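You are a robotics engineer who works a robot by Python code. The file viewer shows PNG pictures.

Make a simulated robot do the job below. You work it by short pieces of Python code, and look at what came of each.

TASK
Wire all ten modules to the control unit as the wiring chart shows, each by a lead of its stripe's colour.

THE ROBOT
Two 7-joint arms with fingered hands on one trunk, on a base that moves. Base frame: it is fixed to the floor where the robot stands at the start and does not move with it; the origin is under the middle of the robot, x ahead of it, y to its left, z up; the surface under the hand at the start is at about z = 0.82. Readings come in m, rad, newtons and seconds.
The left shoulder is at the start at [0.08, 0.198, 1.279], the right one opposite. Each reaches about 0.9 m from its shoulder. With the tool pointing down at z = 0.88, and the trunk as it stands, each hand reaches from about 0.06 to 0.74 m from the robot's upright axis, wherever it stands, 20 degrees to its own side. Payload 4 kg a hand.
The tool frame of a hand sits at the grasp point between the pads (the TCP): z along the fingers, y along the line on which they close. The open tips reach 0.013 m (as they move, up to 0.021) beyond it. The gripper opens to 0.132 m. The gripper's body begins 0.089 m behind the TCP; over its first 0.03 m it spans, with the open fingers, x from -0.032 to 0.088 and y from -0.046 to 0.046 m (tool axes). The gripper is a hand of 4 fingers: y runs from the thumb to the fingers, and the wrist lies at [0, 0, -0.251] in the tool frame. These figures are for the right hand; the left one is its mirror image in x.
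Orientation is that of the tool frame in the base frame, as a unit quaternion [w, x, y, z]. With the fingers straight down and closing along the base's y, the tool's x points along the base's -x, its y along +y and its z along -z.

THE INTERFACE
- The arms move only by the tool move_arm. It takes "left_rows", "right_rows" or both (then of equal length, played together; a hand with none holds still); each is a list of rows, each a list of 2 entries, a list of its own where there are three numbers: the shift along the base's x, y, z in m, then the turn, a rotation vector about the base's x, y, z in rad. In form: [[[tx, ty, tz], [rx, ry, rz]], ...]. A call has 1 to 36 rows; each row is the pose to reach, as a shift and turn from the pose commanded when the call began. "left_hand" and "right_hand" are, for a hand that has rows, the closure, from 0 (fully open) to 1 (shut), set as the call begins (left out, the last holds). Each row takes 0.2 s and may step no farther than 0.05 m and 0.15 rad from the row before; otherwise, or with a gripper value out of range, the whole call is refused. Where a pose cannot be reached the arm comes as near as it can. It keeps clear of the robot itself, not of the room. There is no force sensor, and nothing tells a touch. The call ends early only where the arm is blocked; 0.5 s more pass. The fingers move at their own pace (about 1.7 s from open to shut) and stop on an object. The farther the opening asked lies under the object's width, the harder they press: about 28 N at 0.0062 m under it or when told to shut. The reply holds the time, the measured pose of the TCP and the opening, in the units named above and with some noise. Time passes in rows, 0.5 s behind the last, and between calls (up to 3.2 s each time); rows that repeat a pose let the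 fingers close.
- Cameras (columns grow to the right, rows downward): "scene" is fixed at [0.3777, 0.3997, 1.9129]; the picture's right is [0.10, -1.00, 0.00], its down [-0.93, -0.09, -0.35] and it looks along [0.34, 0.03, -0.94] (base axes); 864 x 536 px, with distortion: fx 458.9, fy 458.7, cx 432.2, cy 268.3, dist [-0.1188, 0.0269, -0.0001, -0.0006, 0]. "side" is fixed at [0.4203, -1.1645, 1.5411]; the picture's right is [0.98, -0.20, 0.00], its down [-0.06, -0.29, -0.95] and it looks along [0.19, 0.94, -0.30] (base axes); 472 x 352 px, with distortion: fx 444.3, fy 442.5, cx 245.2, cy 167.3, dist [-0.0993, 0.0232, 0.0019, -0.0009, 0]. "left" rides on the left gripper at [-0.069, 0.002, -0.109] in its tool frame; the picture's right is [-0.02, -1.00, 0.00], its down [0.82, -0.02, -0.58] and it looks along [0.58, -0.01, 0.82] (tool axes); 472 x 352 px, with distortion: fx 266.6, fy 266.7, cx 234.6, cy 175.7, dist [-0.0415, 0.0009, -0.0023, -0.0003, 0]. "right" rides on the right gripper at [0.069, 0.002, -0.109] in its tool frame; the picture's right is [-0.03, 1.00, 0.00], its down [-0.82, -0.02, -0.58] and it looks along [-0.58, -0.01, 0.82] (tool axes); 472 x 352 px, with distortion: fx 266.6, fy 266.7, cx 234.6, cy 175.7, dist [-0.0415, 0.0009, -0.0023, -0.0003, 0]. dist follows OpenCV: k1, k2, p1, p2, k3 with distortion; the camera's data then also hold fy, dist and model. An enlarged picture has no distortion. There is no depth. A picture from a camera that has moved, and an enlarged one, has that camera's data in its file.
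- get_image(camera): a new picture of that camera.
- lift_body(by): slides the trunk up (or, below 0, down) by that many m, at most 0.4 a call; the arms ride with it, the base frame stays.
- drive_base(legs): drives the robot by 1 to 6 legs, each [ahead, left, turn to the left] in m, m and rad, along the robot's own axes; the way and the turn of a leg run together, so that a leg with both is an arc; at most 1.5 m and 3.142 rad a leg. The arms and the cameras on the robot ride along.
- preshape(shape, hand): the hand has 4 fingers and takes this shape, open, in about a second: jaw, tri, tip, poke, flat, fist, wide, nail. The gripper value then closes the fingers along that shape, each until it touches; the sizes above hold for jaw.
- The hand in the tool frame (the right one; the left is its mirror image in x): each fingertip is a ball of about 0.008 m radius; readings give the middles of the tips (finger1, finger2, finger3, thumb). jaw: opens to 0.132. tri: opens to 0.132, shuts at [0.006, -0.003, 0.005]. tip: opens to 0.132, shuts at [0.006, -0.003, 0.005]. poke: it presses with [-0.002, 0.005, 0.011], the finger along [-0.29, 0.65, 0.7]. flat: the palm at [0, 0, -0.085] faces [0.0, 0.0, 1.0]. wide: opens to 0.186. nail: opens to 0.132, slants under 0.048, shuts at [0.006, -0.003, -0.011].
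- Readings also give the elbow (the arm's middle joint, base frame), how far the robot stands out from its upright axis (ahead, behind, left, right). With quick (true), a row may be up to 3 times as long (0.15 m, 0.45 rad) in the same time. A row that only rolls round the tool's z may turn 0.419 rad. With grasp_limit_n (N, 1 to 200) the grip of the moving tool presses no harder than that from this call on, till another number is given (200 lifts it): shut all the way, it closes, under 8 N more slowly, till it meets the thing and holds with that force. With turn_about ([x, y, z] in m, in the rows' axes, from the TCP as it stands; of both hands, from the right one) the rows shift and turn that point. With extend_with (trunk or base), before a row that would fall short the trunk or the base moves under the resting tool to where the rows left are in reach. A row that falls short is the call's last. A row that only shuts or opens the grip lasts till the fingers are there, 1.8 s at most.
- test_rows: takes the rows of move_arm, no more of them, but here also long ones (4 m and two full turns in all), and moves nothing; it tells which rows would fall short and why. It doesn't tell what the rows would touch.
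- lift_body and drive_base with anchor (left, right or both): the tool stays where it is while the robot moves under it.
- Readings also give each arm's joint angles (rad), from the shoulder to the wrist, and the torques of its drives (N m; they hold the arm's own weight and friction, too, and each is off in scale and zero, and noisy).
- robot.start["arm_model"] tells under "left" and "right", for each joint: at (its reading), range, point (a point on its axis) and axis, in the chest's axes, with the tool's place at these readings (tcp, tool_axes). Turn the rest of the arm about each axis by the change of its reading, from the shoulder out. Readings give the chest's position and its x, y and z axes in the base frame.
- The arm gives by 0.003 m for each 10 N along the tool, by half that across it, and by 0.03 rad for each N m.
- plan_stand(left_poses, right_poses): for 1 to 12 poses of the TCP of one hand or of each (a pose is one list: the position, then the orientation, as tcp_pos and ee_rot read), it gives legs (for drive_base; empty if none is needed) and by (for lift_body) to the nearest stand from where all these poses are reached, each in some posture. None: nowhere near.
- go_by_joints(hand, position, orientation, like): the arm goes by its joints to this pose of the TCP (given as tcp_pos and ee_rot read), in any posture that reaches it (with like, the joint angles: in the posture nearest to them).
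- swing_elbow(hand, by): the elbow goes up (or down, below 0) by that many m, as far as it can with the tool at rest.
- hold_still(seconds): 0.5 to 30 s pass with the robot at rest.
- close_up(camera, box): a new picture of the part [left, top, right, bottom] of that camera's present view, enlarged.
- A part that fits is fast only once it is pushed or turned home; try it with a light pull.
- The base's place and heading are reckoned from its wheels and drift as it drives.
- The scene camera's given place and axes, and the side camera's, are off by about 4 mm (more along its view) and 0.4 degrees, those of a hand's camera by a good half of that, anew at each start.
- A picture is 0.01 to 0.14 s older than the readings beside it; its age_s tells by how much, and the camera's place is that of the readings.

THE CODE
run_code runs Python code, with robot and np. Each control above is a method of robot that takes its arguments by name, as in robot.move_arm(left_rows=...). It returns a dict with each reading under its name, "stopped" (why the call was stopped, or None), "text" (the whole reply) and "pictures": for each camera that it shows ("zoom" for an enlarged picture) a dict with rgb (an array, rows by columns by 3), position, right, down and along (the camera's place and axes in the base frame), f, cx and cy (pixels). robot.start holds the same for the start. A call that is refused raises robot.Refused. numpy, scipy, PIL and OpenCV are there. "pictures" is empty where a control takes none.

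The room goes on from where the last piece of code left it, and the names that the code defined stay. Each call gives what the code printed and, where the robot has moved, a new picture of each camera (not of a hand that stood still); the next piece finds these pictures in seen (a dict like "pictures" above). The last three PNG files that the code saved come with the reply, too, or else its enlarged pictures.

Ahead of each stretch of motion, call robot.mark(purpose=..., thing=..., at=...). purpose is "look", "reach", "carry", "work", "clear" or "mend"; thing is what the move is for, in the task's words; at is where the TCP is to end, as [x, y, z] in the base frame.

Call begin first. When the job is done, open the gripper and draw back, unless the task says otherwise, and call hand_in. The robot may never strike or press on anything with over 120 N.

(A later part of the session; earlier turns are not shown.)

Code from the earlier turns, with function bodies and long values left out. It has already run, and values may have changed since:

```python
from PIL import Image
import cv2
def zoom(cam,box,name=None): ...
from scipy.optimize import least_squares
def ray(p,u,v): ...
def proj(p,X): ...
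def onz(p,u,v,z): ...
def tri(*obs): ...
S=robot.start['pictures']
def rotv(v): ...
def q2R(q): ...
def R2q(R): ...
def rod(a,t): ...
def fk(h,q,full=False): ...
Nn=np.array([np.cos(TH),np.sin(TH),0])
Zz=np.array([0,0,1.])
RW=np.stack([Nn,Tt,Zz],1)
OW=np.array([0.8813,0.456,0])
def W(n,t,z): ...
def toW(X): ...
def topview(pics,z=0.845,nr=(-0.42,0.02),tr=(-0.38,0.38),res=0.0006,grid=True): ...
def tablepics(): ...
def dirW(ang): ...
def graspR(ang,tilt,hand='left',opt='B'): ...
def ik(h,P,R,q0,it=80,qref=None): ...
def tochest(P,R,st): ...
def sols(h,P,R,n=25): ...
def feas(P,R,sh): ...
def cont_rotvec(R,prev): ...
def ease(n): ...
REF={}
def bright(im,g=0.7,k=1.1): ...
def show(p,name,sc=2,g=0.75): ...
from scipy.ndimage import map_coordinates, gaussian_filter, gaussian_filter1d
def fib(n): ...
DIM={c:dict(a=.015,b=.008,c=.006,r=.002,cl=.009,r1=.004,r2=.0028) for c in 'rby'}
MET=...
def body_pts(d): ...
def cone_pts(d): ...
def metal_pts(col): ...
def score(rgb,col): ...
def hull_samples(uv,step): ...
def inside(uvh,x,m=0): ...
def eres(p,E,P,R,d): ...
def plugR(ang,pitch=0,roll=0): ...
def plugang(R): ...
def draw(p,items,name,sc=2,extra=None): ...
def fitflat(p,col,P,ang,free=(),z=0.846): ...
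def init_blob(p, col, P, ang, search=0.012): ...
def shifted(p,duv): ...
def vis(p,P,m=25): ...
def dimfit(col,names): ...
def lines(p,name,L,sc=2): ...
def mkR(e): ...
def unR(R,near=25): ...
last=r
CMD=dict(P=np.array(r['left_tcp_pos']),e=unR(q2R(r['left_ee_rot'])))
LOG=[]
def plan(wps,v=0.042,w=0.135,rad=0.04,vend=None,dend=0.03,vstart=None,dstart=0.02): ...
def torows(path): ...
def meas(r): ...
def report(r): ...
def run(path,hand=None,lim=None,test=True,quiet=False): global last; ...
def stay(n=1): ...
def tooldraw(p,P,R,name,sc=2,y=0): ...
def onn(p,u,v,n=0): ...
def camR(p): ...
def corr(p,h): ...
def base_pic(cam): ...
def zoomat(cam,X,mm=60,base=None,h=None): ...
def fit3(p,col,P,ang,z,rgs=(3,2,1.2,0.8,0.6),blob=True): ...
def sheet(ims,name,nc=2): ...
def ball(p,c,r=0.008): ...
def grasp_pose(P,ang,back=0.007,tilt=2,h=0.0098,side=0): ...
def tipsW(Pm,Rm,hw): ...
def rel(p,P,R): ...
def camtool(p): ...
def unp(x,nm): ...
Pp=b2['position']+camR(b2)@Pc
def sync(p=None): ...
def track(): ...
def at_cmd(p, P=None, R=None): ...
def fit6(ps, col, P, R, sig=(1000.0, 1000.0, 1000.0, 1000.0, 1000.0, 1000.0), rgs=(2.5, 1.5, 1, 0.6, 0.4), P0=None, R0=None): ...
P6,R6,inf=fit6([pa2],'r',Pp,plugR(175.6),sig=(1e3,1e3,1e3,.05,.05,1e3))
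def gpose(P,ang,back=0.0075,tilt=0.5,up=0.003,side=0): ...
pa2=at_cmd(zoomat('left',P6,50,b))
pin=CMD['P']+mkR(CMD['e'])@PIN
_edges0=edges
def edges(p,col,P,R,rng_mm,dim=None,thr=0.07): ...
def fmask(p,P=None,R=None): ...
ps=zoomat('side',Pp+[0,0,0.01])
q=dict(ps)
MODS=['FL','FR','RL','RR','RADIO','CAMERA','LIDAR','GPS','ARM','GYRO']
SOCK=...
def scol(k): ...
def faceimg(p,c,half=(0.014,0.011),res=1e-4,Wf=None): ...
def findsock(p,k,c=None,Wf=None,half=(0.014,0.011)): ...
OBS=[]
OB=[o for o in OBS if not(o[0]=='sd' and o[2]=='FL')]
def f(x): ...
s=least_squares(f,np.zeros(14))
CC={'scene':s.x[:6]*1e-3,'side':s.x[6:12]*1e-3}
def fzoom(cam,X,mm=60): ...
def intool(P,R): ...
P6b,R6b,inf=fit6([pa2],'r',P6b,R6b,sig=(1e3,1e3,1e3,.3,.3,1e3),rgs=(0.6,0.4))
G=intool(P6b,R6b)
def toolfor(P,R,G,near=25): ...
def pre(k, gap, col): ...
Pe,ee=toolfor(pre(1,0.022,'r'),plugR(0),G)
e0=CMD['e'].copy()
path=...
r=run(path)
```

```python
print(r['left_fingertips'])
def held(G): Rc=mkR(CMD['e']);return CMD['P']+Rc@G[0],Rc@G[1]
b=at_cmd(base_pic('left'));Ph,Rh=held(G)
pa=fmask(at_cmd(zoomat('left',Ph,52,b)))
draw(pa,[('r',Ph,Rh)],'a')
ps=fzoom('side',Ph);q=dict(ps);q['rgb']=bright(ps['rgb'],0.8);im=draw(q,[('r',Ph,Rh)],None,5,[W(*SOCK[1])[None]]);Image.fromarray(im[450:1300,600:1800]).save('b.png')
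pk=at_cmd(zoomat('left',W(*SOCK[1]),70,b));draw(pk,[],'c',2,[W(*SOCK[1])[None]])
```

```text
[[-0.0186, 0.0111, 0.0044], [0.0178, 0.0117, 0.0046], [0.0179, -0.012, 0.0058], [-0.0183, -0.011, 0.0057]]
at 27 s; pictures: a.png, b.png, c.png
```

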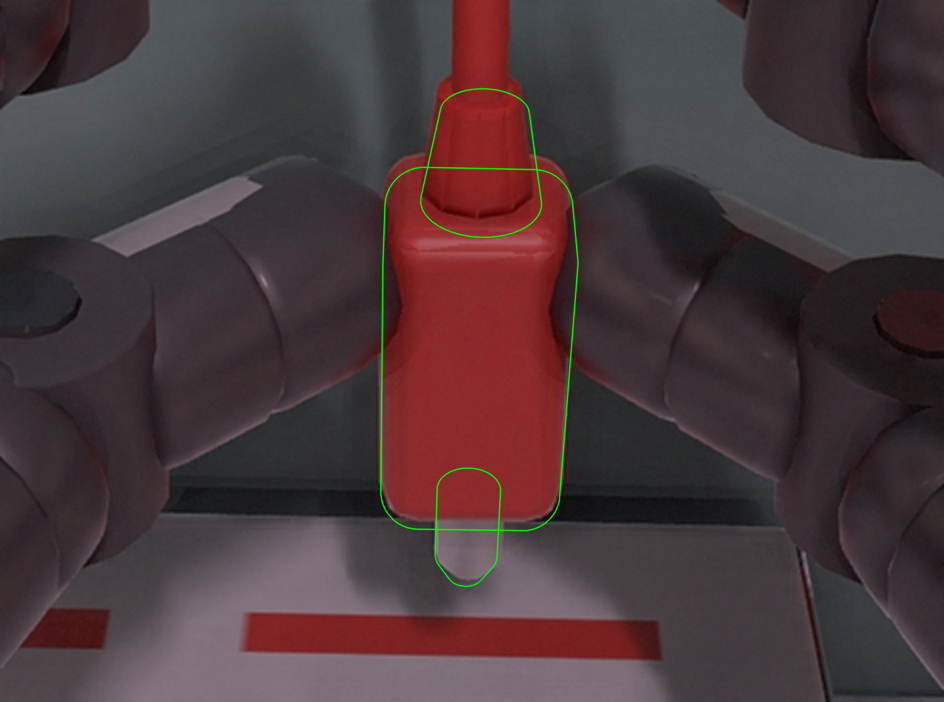

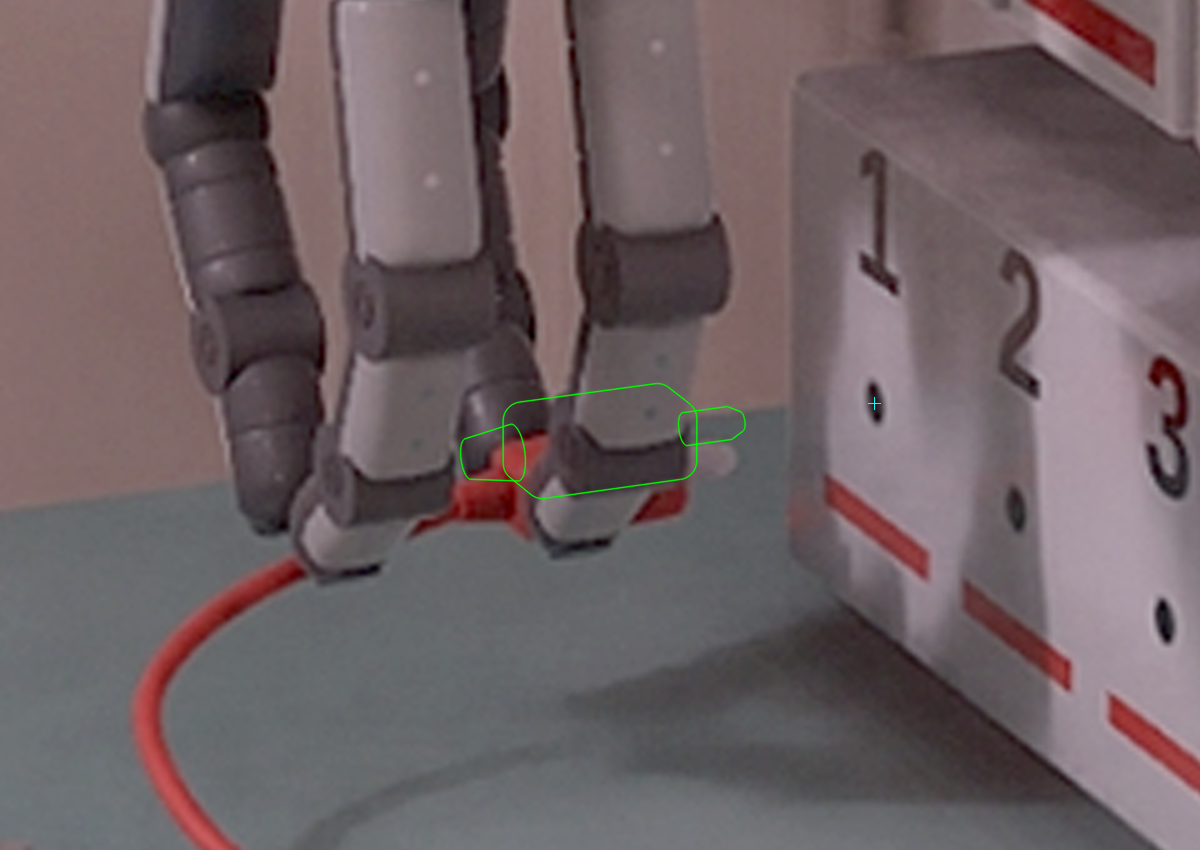

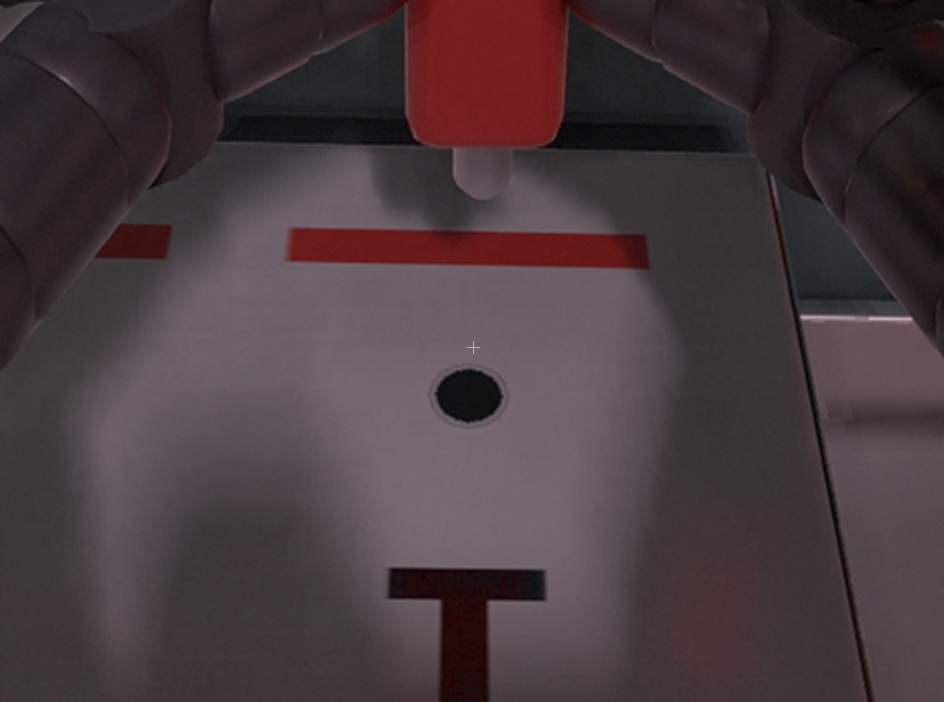

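```python
def stripe_dims(p,k):
    c=SOCK[k]+[0,0,-0.018];im,ts,zs=faceimg(p,c,(0.03 if isinstance(k,str) else 0.025,0.009));s_=gaussian_filter(score(im,scol(k)),1.5)
    pz=s_[:,s_.shape[1]//2-80:s_.shape[1]//2+80].mean(1);g=np.gradient(gaussian_filter1d(pz,3));i0,i1=g.argmax(),g.argmin()
    pt=s_[(i0+i1)//2-4:(i0+i1)//2+5].mean(0);g=np.gradient(gaussian_filter1d(pt,3));j0,j1=g.argmax(),g.argmin()
    return np.round(np.array([ts[j0],ts[j1],zs[i0]-0.018,zs[i1]-0.018])*1e3,1).tolist()
for p in REF['sc']:
    p=corr(p,CC['scene']);print([(k,stripe_dims(p,k)) for k in SOCK if vis(p,W(*SOCK[k]),100)])
print(stripe_dims(pk,1) if 0 else '')
im,_,_=faceimg(pk,SOCK[1]+[0,0,0.0],(0.035,0.03));Image.fromarray(bright(im)).save('a.png')
Rc=mkR(CMD['e'])
def ontoolx(p,u,v,x):
    o,d=ray(p,u,v);o=Rc.T@(o-CMD['P']);d=Rc.T@d;return o+d*(x-o[0])/d[0]
pf=at_cmd(zoom('left',[60,80,400,330]));show(pf,'b')
print(ontoolx(b,174,186,0.007),ontoolx(b,295,189,0.007),ontoolx(b,168,116,-0.029),ontoolx(b,294,122,-0.029),ontoolx(b,104,151,-0.029))
```

```text
[(1, [19.4, -19.6, -17.0, -21.4]), (2, [19.2, -19.6, -17.0, -21.4]), (3, [19.2, -19.5, -17.0, -21.4]), (4, [19.4, -19.5, -17.0, -21.4]), ('FL', [23.1, -23.4, -19.1, -25.5]), ('FR', [23.1, -23.4, -19.1, -25.4]), ('RL', [23.1, -23.3, -19.1, -25.4]), ('RR', [23.1, -23.4, -19.0, -25.4])]
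[(3, [19.4, -19.3, -17.3, -21.6]), (4, [19.5, -19.3, -17.2, -21.6]), (5, [19.5, -19.4, -17.2, -21.5]), (6, [19.7, -19.3, -17.2, -21.4]), (7, [19.5, -19.2, -17.2, -21.4]), ('RR', [23.2, -23.2, -19.1, -25.5]), ('RADIO', [23.2, -23.1, -19.1, -25.4]), ('CAMERA', [23.3, -23.1, -19.1, -25.3]), ('LIDAR', [23.4, -22.9, -19.1, -25.3])]
[(7, [19.4, -19.4, -17.2, -21.5]), (8, [19.6, -19.4, -17.0, -21.7]), (9, [19.6, -19.3, -17.0, -21.6]), (10, [19.7, -19.5, -16.9, -21.6]), ('LIDAR', [23.3, -23.1, -19.2, -25.4]), ('GPS', [23.3, -23.1, -19.0, -25.5]), ('ARM', [23.3, -23.1, -19.0, -25.4]), ('GYRO', [23.4, -23.0, -18.9, -25.4])]

[ 0.007   0.0288 -0.0106] [ 0.007  -0.0288 -0.0111] [-0.029   0.0271 -0.0125] [-0.029  -0.022  -0.0155] [-0.029   0.0411 -0.0405]
at 27 s; pictures: a.png, b.png
```

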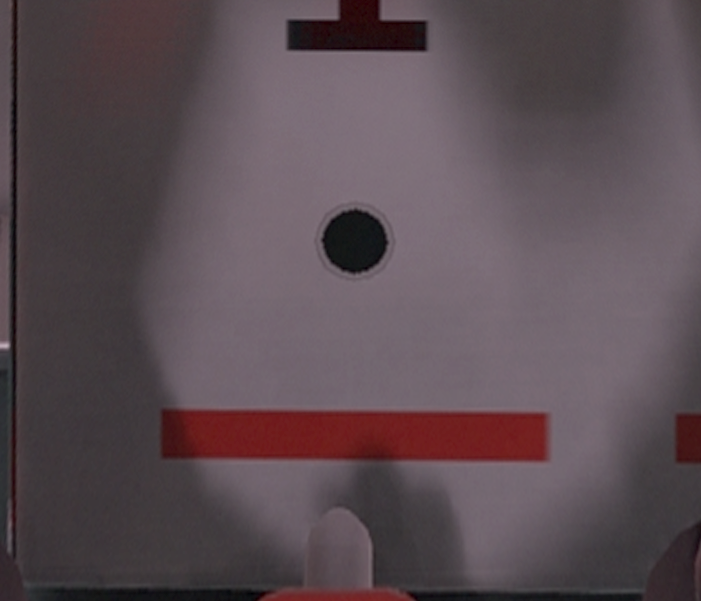

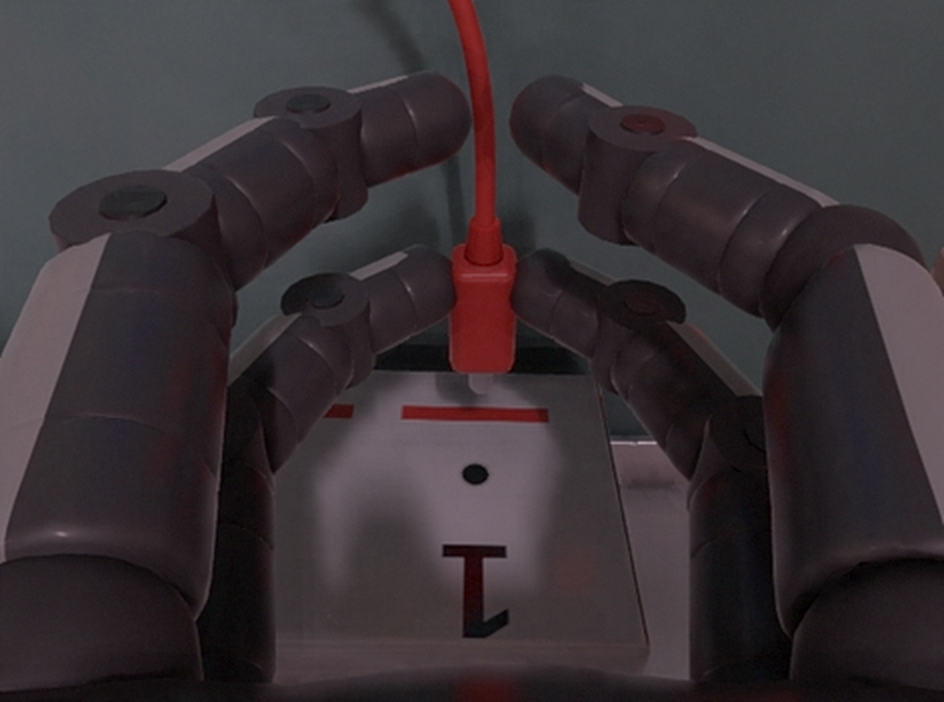

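```python
def fingercaps(P,R,w=0.012,wr=0.0113):
    o=[]
    for x_,y0 in ((0.018,w),(-0.018,wr)):
        for s_ in (1,-1):
            ch=np.array([[x_,s_*y0,0.005],[x_,s_*(y0+0.016),-0.0115],[x_,s_*(y0+0.030),-0.040],[x_,s_*0.032,-0.085]])
            for a,b_,r0,r1 in ((0,1,0.0092,0.0112),(1,2,0.0112,0.012),(2,3,0.012,0.012)):
                for u in np.linspace(0,1,7): o.append((P+R@(ch[a]*(1-u)+ch[b_]*u),r0*(1-u)+r1*u,s_,x_))
    return o
def maskof(p,P,R,which):
    caps=fingercaps(P,R)
    if which=='side':
        sg=np.sign((p['position']-P)@R[:,1]);return [(c0,r_) for c0,r_,s_,x_ in caps if s_==sg]
    return [(c0,r_) for c0,r_,s_,x_ in caps]
def masked(p,uv,mask):
    ok=np.ones(len(uv),bool)
    for c0,rad in mask: ok&=np.linalg.norm(uv-proj(p,c0)[0],axis=1)>rad*p['f']/((c0-p['position'])@p['along'])
    return ok
def stripe_pts(k):
    hw_,zc,hh=(0.0194,-0.0193,0.0024) if isinstance(k,int) else (0.0232,-0.02225,0.0033)
    X=[];Nv=[]
    for t in np.linspace(-hw_+.002,hw_-.002,12):
        for s_ in (1,-1): X.append([0,t,zc+s_*hh]);Nv.append([0,0,s_])
    for z in np.linspace(-hh+.001,hh-.001,6):
        for s_ in (1,-1): X.append([0,s_*hw_,zc+z]);Nv.append([0,s_,0])
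    return OW+(SOCK[k]+np.array(X))@RW.T,np.array(Nv,float)@RW.T
def neigh(k):
    L=list(range(1,11)) if isinstance(k,int) else MODS;i=L.index(k);return L[max(0,i-1):i+2]
def stripe_edges(p,k,rg,mask,hull):
    X,Nv=stripe_pts(k);key='_s'+scol(k)
    if key not in p: p[key]=gaussian_filter(score(p['rgb'],scol(k)),0.7)
    S_=p[key];H,Wd=S_.shape;x_=proj(p,X);tv=np.cross(Nv,Nn);tt=proj(p,X+1e-3*tv)-x_;n=np.c_[tt[:,1],-tt[:,0]];n/=np.linalg.norm(n,axis=1)[:,None]
    n*=np.sign(((proj(p,X+1e-3*Nv)-x_)*n).sum(1))[:,None]
    ppm=p['f']/((X[0]-p['position'])@p['along'])*1e-3;kk=max(3,int(rg*ppm));ts=np.arange(-kk-3,kk+3.01,.5);xy=x_[:,None]+n[:,None]*ts[None,:,None]
    pr=map_coordinates(S_,[xy[...,1],xy[...,0]],order=1,mode='nearest');g=-gaussian_filter1d(pr,2.5,axis=1,order=1);g[:,:5]=0;g[:,-5:]=0
    b_=np.clip(g.argmax(1),5,len(ts)-6);ar=np.arange(len(b_));y0,y1,y2=g[ar,b_-1],g[ar,b_],g[ar,b_+1];off=np.clip(.5*(y0-y2)/np.minimum(y0-2*y1+y2,-1e-9),-1,1)
    ok=(pr[ar,b_-5]-pr[ar,b_+5]>0.06)&(x_[:,0]>6)&(x_[:,0]<Wd-7)&(x_[:,1]>6)&(x_[:,1]<H-7)&masked(p,x_,mask)&~inside(hull,x_,1.2*ppm)
    return X[ok],n[ok],(x_+n*(ts[b_]+.5*off)[:,None])[ok]
def soft(r_,c=0.7): return np.sign(r_)*np.sqrt(2*c*c*(np.sqrt(1+r_**2/c/c)-1))
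DELTA=np.zeros(3)
def grab(k,G,delta):
    Ph,Rh=held(G);b=at_cmd(base_pic('left'))
    return dict(pa=zoomat('left',Ph,54,b),pk=zoomat('left',W(*SOCK[k])-RW@delta-0.008*Zz,85,b),ps=fzoom('side',Ph+RW@delta+0.01*Nn),CP=CMD['P'].copy(),Ce=CMD['e'].copy())
def sideoff(ps):
    d=[]
    for kk in SOCK:
        if vis(ps,W(*SOCK[kk]),20):
            f_=findsock(ps,kk,half=(0.016,0.009))
            if f_ and np.linalg.norm(f_['q']-SOCK[kk])<0.002: d.append(f_['uv']-proj(ps,W(*SOCK[kk]))[0])
    return np.median(d,0) if len(d)>2 else np.zeros(2)
def joint(k,G,D,delta,sock=True,gsig=(3,1,3,4,8,4),dsig=(4,4,4),name='a',useside=True):
    col=scol(k);Rc=mkR(D['Ce']);ps=shifted(D['ps'],sideoff(D['ps']))
    def un(x):
        Pt=D['CP']+RW@(delta+x[:3]*1e-3);Rt=rotv(RW@np.radians(x[3:6]))@Rc;g=(G[0]+x[6:9]*1e-3,G[1]@rotv(np.radians(x[9:12])))
        return Pt,Rt,g,Pt+Rt@g[0],Rt@g[1]
    x=np.zeros(15);sig=np.r_[dsig,.25,.25,.25,gsig,.4,.4,.4];su=None
    if sock:
        Pt,Rt,g,P,R=un(x);f_=findsock(at_cmd(D['pk'],Pt,Rt),k,half=(0.013,0.011))
        if f_: su=f_['uv'];x[1:3]=-(f_['q']-SOCK[k])[1:]*1e3
        else: print('socket not found')
    for it,rg in enumerate((2.5,2,1.5,1,0.7,0.5)):
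        Pt,Rt,g,P,R=un(x);pa=at_cmd(D['pa'],Pt,Rt);pk=at_cmd(D['pk'],Pt,Rt)
        pa['mask']=maskof(pa,Pt,Rt,'left');ps['mask']=maskof(ps,Pt,Rt,'side')
        Ea=edges(pa,col,P,R,rg);Es=edges(ps,col,P,R,rg+0.5) if it>0 and useside else []
        hull=proj(pk,P+np.r_[body_pts(DIM[col]),metal_pts(col)]@R.T);Ek=[stripe_edges(pk,kk,rg,pa['mask'],hull) for kk in neigh(k)]
        def parts(x):
            Pt,Rt,g,P,R=un(x);pa=at_cmd(D['pa'],Pt,Rt);pk=at_cmd(D['pk'],Pt,Rt)
            ra=eres(pa,Ea,P,R,DIM[col])+x[12];rs_=eres(ps,Es,P,R,DIM[col])+x[13] if Es else np.zeros(0)
            rk=np.concatenate([((proj(pk,X)-xm)*n).sum(1)+x[14] for X,n,xm in Ek if len(X)] or [np.zeros(0)])
            ru=proj(pk,W(*SOCK[k]))[0]-su if su is not None else np.zeros(0)
            return ra,rs_,rk,ru
        def f(x):
            ra,rs_,rk,ru=parts(x);return np.r_[soft(ra)/1.2,soft(rs_,.5)/0.6,soft(rk)/1.0,ru/0.25,x/sig]
        s=least_squares(f,x);x=s.x
    Pt,Rt,g,P,R=un(x);cov=np.linalg.inv(s.jac.T@s.jac)
    tipf=lambda x:(toW(un(x)[3]+un(x)[4][:,0]*(DIM[col]['a']+MET[col]['l']))-SOCK[k])*1e3
    J=np.array([tipf(x+1e-3*e_)-tipf(x) for e_ in np.eye(15)]).T/1e-3
    print('tip-socket mm',tipf(x).round(2),'sd',np.sqrt(np.diag(J@cov@J.T)).round(2),'plug ypr',plugang(R).round(2),'sd(r,p,y)',np.sqrt(np.diag(cov))[9:12].round(2))
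    print('  delta',(delta*1e3+x[:3]).round(2),'drot',x[3:6].round(2),'G',(g[0]*1e3).round(2),'dG',x[6:12].round(2),'bias',x[12:].round(2),'res',[(len(r_),round(float(np.median(abs(r_))),2)) for r_ in parts(x) if len(r_)])
    if name:
        pa=at_cmd(D['pa'],Pt,Rt);pk=at_cmd(D['pk'],Pt,Rt);ex=[W(*SOCK[k])[None]]+[X[None] for X in stripe_pts(k)[0][[0,1,22,23,28,29]]]
        i1=draw(pa,[(col,P,R)],None,1.5);i2=draw(pk,[],None,1.5,ex);q=dict(ps);q['rgb']=bright(ps['rgb'],0.8);u=proj(ps,P+0.008*Nn)[0]*6
        y0=int(np.clip(u[1]-264,0,ps['rgb'].shape[0]*6-528));x0=int(np.clip(u[0]-354,0,ps['rgb'].shape[1]*6-708))
        i3=draw(q,[(col,P,R)],None,6,[W(*SOCK[k])[None]])[y0:y0+528,x0:x0+708];i4=draw(q,[],None,6)[y0:y0+528,x0:x0+708];sheet([i1,i2,i3,i4],name)
    return dict(G=g,delta=delta+x[:3]*1e-3,Pt=Pt,Rt=Rt,P=P,R=R,tip=tipf(x))
D=grab(1,G,DELTA);J1=joint(1,G,D,DELTA)
```

```text
tip-socket mm [-23.5    0.7   -5.68] sd [0.2  0.15 0.27] plug ypr [1.09 0.57 0.37] sd(r,p,y) [0.97 0.57 0.22]
  delta [-0.81  0.32 -5.58] drot [-0.16 -0.32  0.09] G [24.1   0.09  7.18] dG [-0.73  0.07  0.46  0.54 -0.25  0.99] bias [-0.16  0.26 -0.14] res [(75, 0.27), (22, 0.25), (36, 0.14), (2, 0.11)]
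at 27 s; pictures: a.png
```

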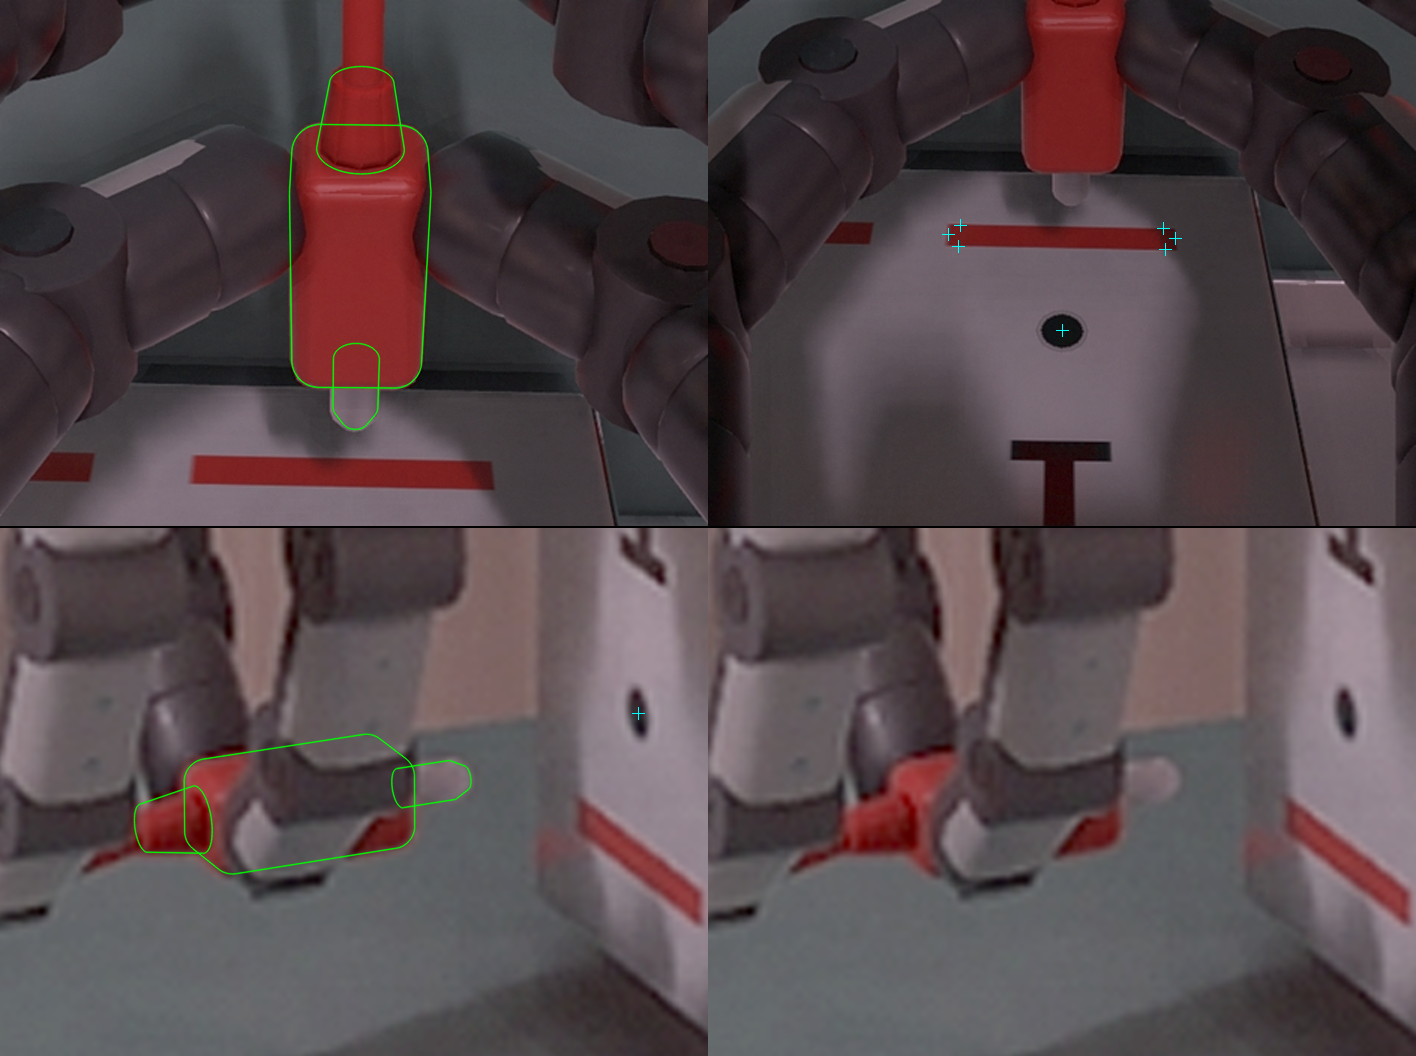

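```python
def aim(J,k,gap,wts=(1,0.8,0.8),off=(0,0)):
    col=scol(k);a=plugang(J['R']);w=np.array(wts,float)
    Rd=plugR(*(a*(1-w)));dR=Rd@J['R'].T;L=DIM[col]['a']+MET[col]['l']
    Pd=W(*(SOCK[k]+[-gap,off[0],off[1]]))-Rd[:,0]*L
    Ptn=Pd-dR@(J['P']-J['Pt'])
    return J['CP']+(Ptn-J['Pt']),unR(dR@mkR(J['Ce']))
J1.update(CP=D['CP'],Ce=D['Ce'])
_joint=joint
def joint(k,G,D,delta,**kw): J=_joint(k,G,D,delta,**kw);J.update(CP=D['CP'],Ce=D['Ce']);return J
Pe,ee=aim(J1,1,0.002,(1,.8,0));print(toW(Pe),ee)
robot.mark(purpose='work',thing='red plug into port 1',at=(Pe+0.012*Nn).tolist())
r=run(plan([(Pe-0.008*Nn,ee),(Pe,ee)],v=0.008,rad=0.006))
G=J1['G'];DELTA=J1['delta'];D=grab(1,G,DELTA);J2=joint(1,G,D,DELTA,sock=False,gsig=(1,.5,1,1,1,1),dsig=(1,1,1))
```

```text
[-0.0484  0.2339  0.8936] [-0.5561 -0.112   0.7588]
t 28.2 stop None W [-0.0505  0.2354  0.8935] e [-0.73  0.17  0.56] err mm [-2.13  1.54 -0.13] w 0.0061 q [0.801, 0.374, 0.513, 0.702, 0.618, -1.929, -1.309] cz 1.4099
tip-socket mm [-2.53  0.36  0.33] sd [0.39 0.91 0.44] plug ypr [-0.16  0.55  0.59] sd(r,p,y) [0.71 0.53 0.17]
  delta [-1.25  0.72 -5.33] drot [ 0.   -0.1   0.03] G [24.04  0.07  7.18] dG [-0.06 -0.02  0.    0.05 -0.65 -0.08] bias [-0.59  0.23 -0.09] res [(74, 0.39), (23, 0.21), (3, 0.11)]
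at 28 s; pictures: scene, left, side, a.png
```

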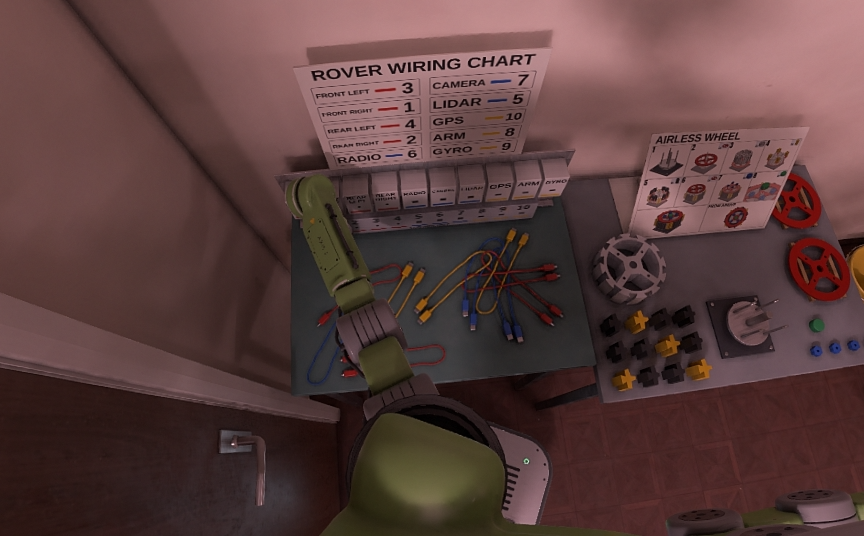

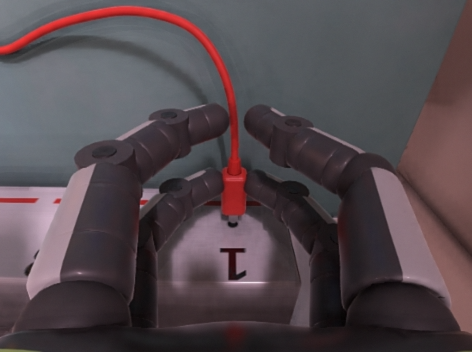

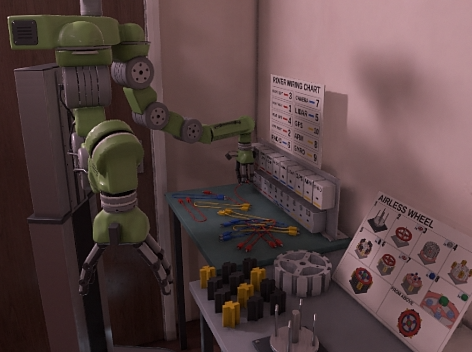

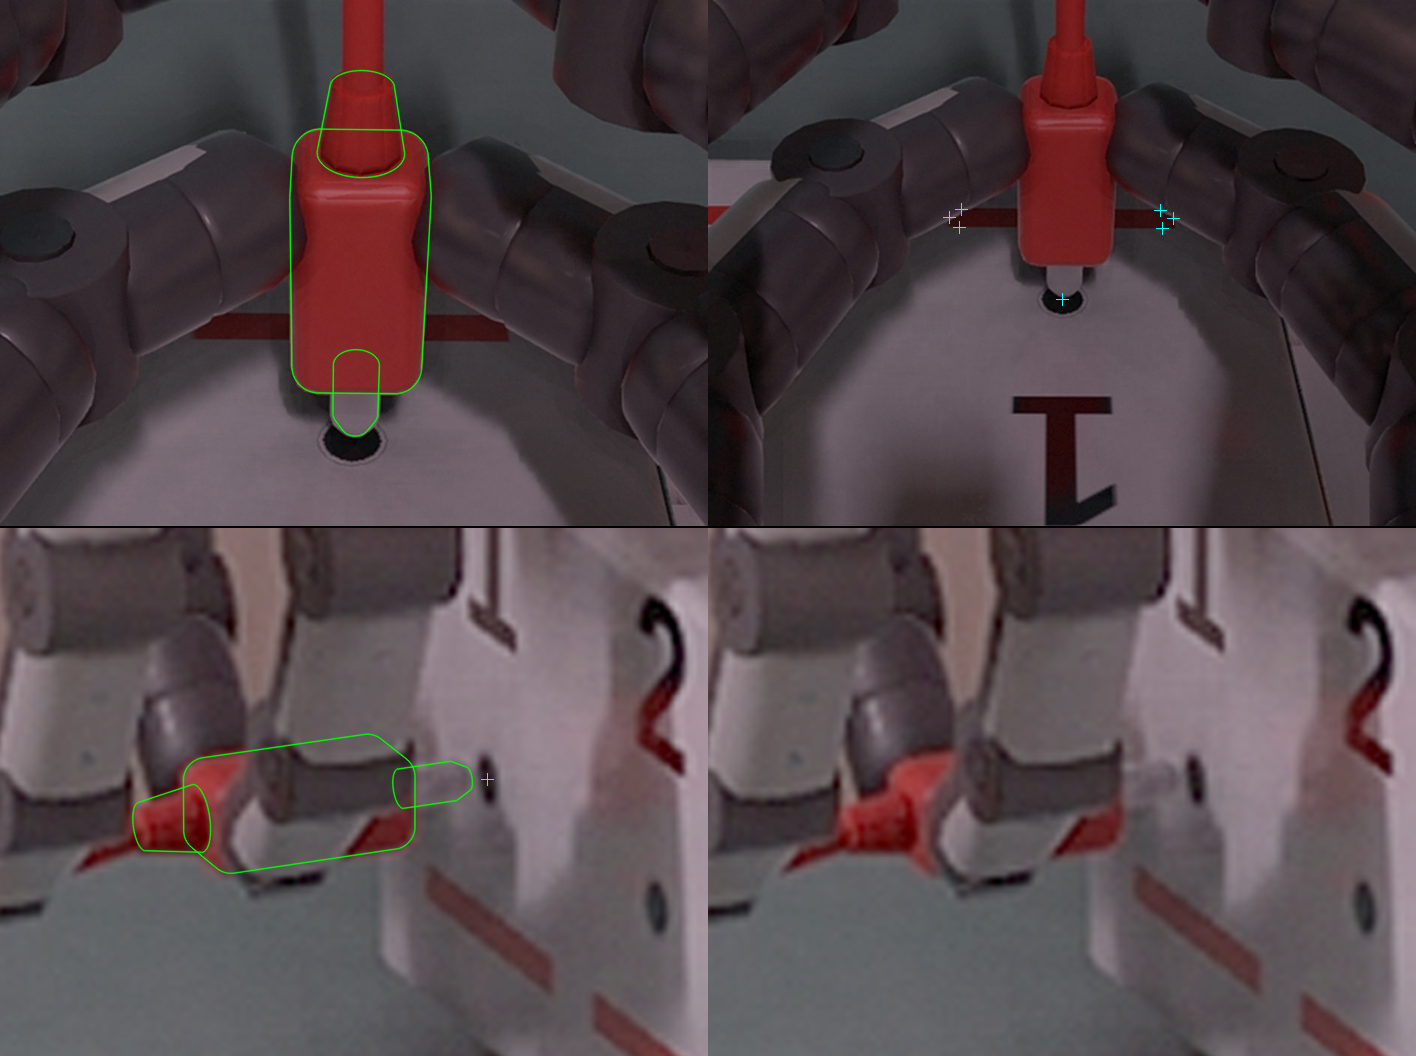

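```python
tq0=np.array(last['left_joint torques'])
r=run(plan([(CMD['P']+0.0128*Nn,CMD['e'])],v=0.003));print(np.array(r['left_joint torques'])-tq0,r['left_fingertips'])
G=J2['G'];D=grab(1,G,DELTA);J3=joint(1,G,D,DELTA,sock=False,gsig=(2,.5,1,1,3,2),dsig=(3,1,1))
```

```text
t 29.8 stop None W [-0.0405  0.2367  0.8919] e [-0.73 -0.29  0.6 ] err mm [-4.89  2.8  -1.73] w 0.0061 q [0.792, 0.449, 0.461, 0.646, 0.595, -1.894, -1.319] cz 1.4099
[-1.91  5.6   2.3   1.79  0.86  2.05 -0.01] [[-0.0186, 0.0111, 0.0044], [0.0179, 0.0122, 0.0062], [0.0185, -0.0116, 0.0047], [-0.0183, -0.011, 0.0057]]
tip-socket mm [ 4.79 -0.12 -0.01] sd [0.42 0.92 0.48] plug ypr [-0.81  0.69  1.04] sd(r,p,y) [0.68 0.62 0.18]
  delta [-5.96  0.63 -5.8 ] drot [-0.05 -0.04  0.08] G [23.27  0.22  7.08] dG [-0.76  0.15 -0.1   0.48 -0.21 -0.71] bias [-0.33  0.26  0.01] res [(76, 0.27), (24, 0.27), (3, 0.21)]
at 30 s; pictures: scene, left, side, a.png
```

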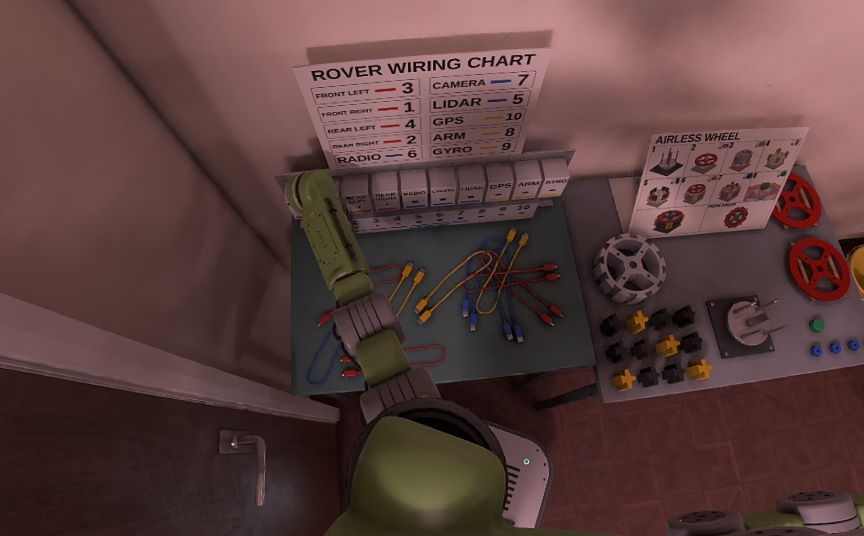

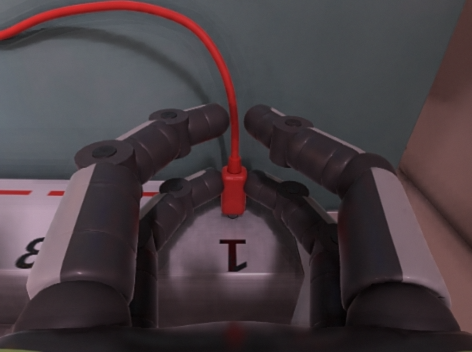

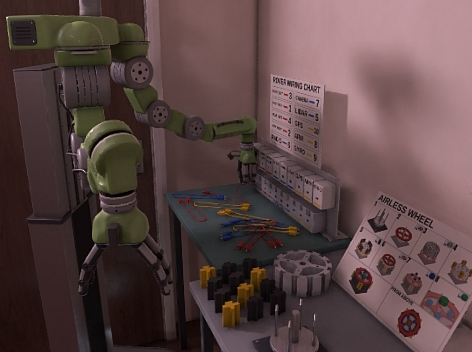

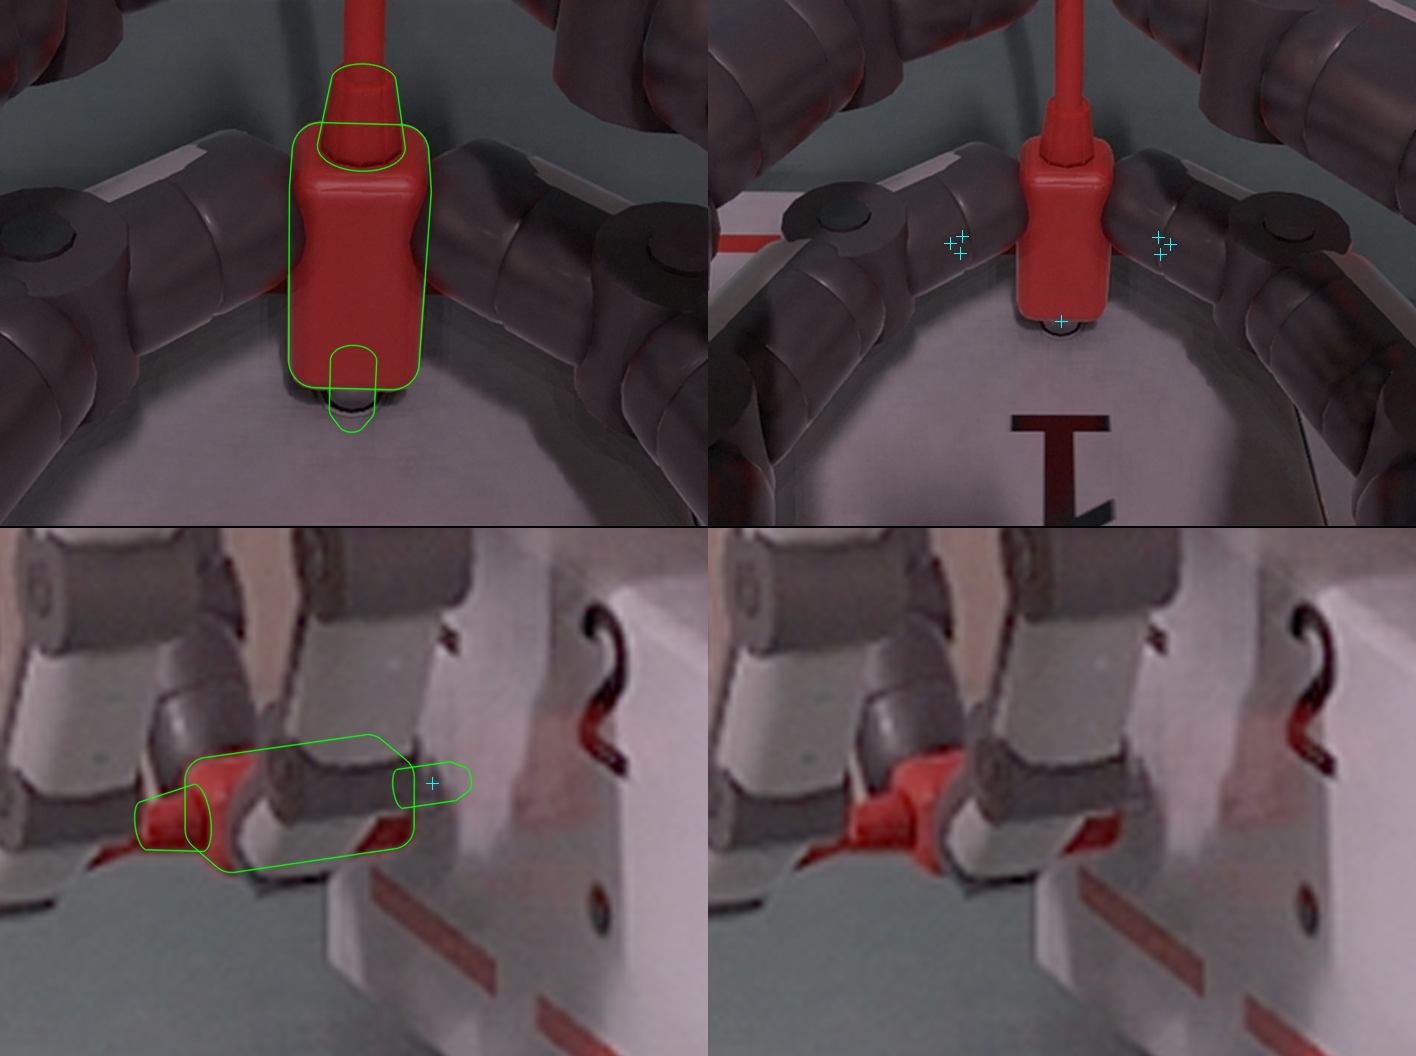

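```python
def jac(r,X):
    q=np.array(r['left_joint angles']);Rb=np.array(r['chest axes']).T;c0=np.array(r['chest position'])
    p,R,pts,axs=fk('left',q,True);pts=pts@Rb.T+c0;axs=axs@Rb.T
    return np.cross(axs,X-pts)@RW
def force(r,r0,X=None):
    X=CMD['P']+0.04*Nn-0.007*Zz if X is None else X
    d=np.array(r['left_joint torques'])-np.array(r0['left_joint torques']);w=1/np.array([.6,.8,.6,.4,.12,.12,.05])
    A=jac(r,X)*w[:,None];F=np.linalg.lstsq(A,d*w,rcond=None)[0];return F.round(1),round(float(np.linalg.norm(A@F-d*w)),1)
for dz in (0,0.05,0.1,0.15): print(dz,force(LOG[-1],LOG[-2],CMD['P']+0.04*Nn+(dz-0.007)*Zz))
print([l['left_joint torques'] for l in LOG[-3:]])
p=fzoom('side',CMD['P']+0.07*Zz+0.03*Nn,170);show(p,'a',3)
p=zoom('left',[150,190,320,330]);show(p,'b',2,0.6)
```

```text
0 (array([ 9.6, -0.2, -1.3]), 2.5)
0.05 (array([12.1, -0.1, -2. ]), 2.1)
0.1 (array([16.2,  0.2, -3.1]), 2.1)
0.15 (array([23.4,  1.1, -4.7]), 3.6)
[[-0.09, 14.74, 12.69, 6.31, -0.1, -0.12, 0.13], [-0.15, 15.96, 13.38, 6.29, -0.26, -0.1, 0.06], [-2.06, 21.56, 15.68, 8.08, 0.6, 1.95, 0.05]]
at 30 s; pictures: a.png, b.png
```

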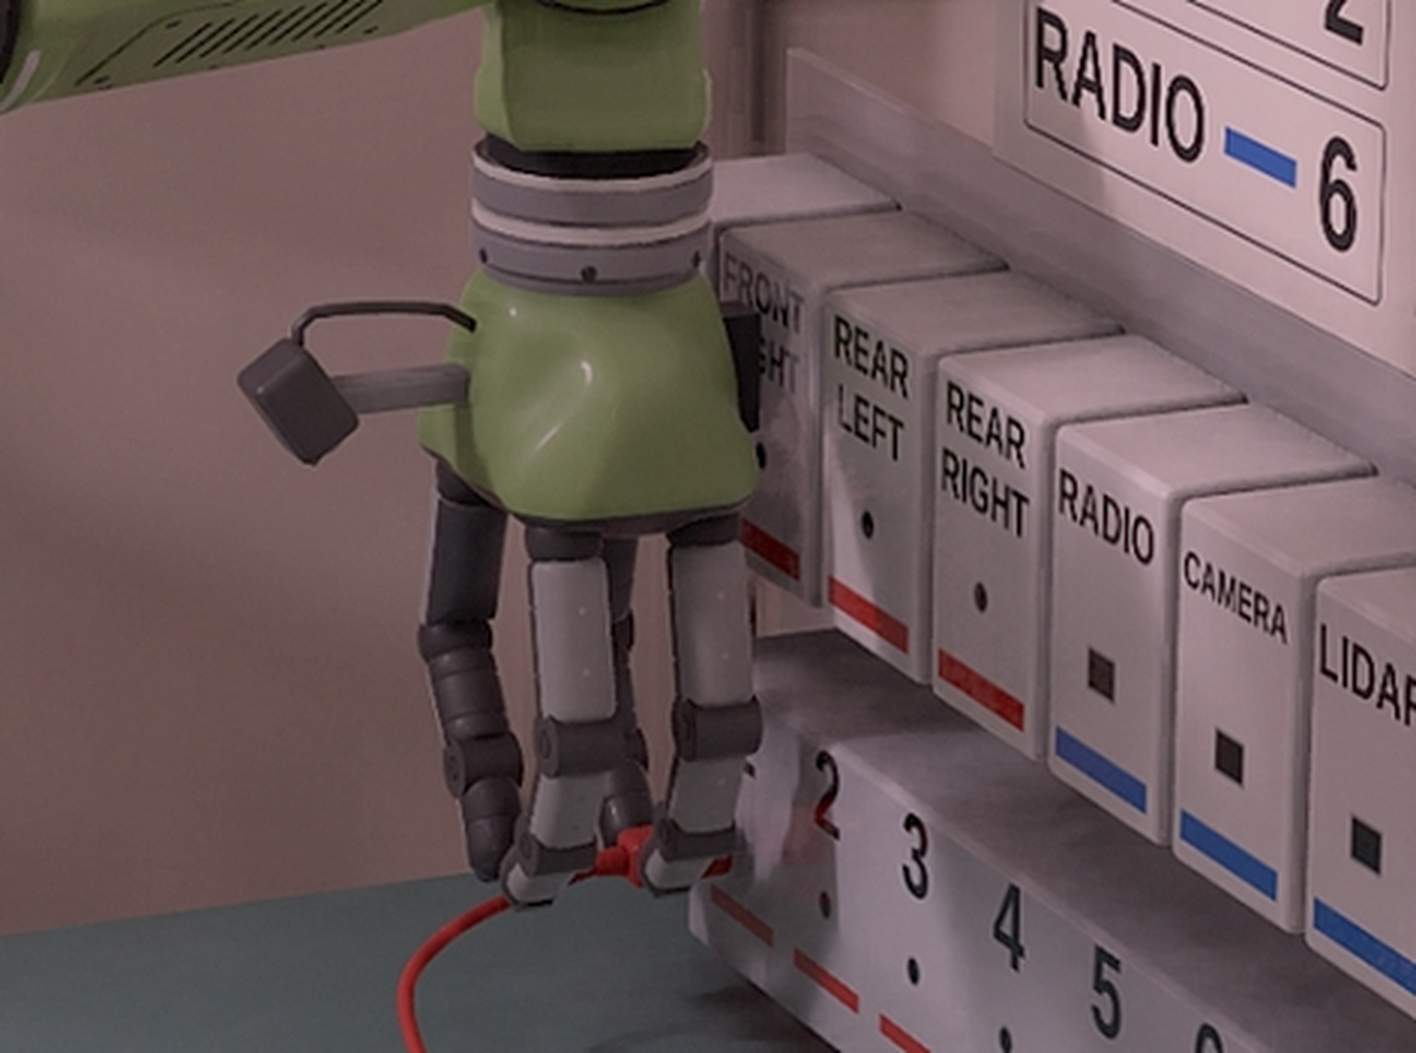

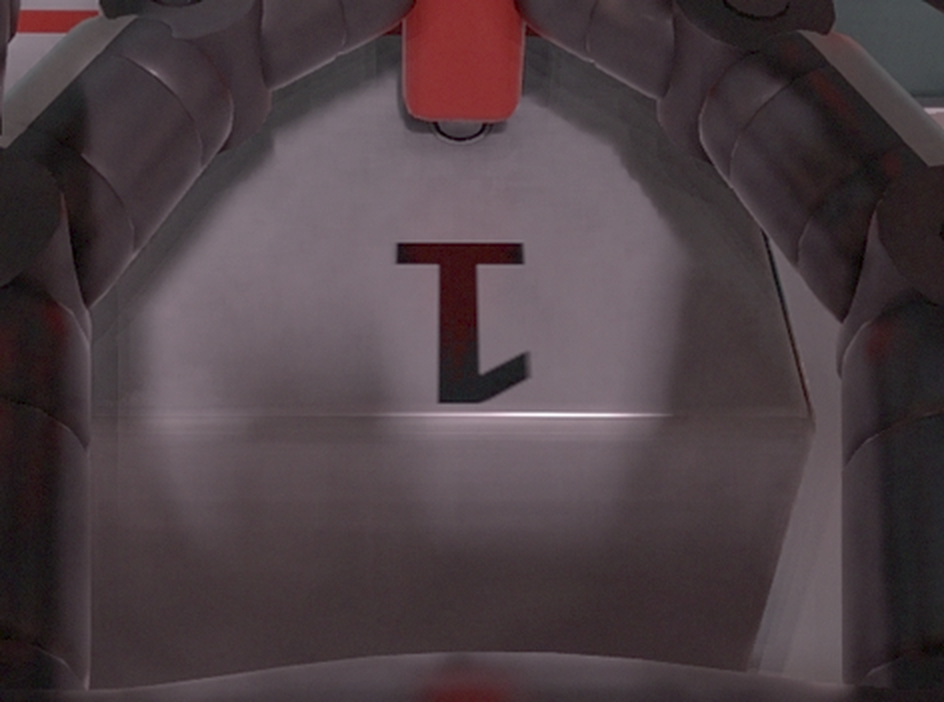

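```python
rfree=LOG[-2]
r=run(plan([(CMD['P']+0.004*Nn,CMD['e']+[0.3,0.4,0])],v=0.002));print(force(r,rfree),r['left_fingertips'])
G=J3['G'];D=grab(1,G,J3['delta']);J4=joint(1,G,D,J3['delta'],sock=False,gsig=(2,.5,1,1,3,2),dsig=(3,.5,1))
```

```text
t 31.1 stop None W [-0.0363  0.2355  0.8924] e [-0.26 -0.28  0.72] err mm [-4.75  1.57 -1.23] w 0.0062 q [0.789, 0.469, 0.449, 0.632, 0.59, -1.883, -1.314] cz 1.4099
(array([ 9.4,  0.5, -2.4]), 3.4) [[-0.0186, 0.0111, 0.0044], [0.0179, 0.0128, 0.005], [0.0185, -0.0116, 0.0047], [-0.0183, -0.011, 0.0057]]
tip-socket mm [ 9.44  0.4  -0.1 ] sd [0.28 0.52 0.39] plug ypr [-0.23  0.06  1.05] sd(r,p,y) [0.69 0.63 0.18]
  delta [-5.27  0.63 -5.97] drot [-0.02  0.    0.03] G [23.18  0.03  6.9 ] dG [-0.09 -0.19 -0.18 -0.01  0.99  0.31] bias [-0.3   0.31 -0.04] res [(74, 0.27), (21, 0.23), (2, 0.13)]
at 31 s; pictures: scene, left, side, a.png
```

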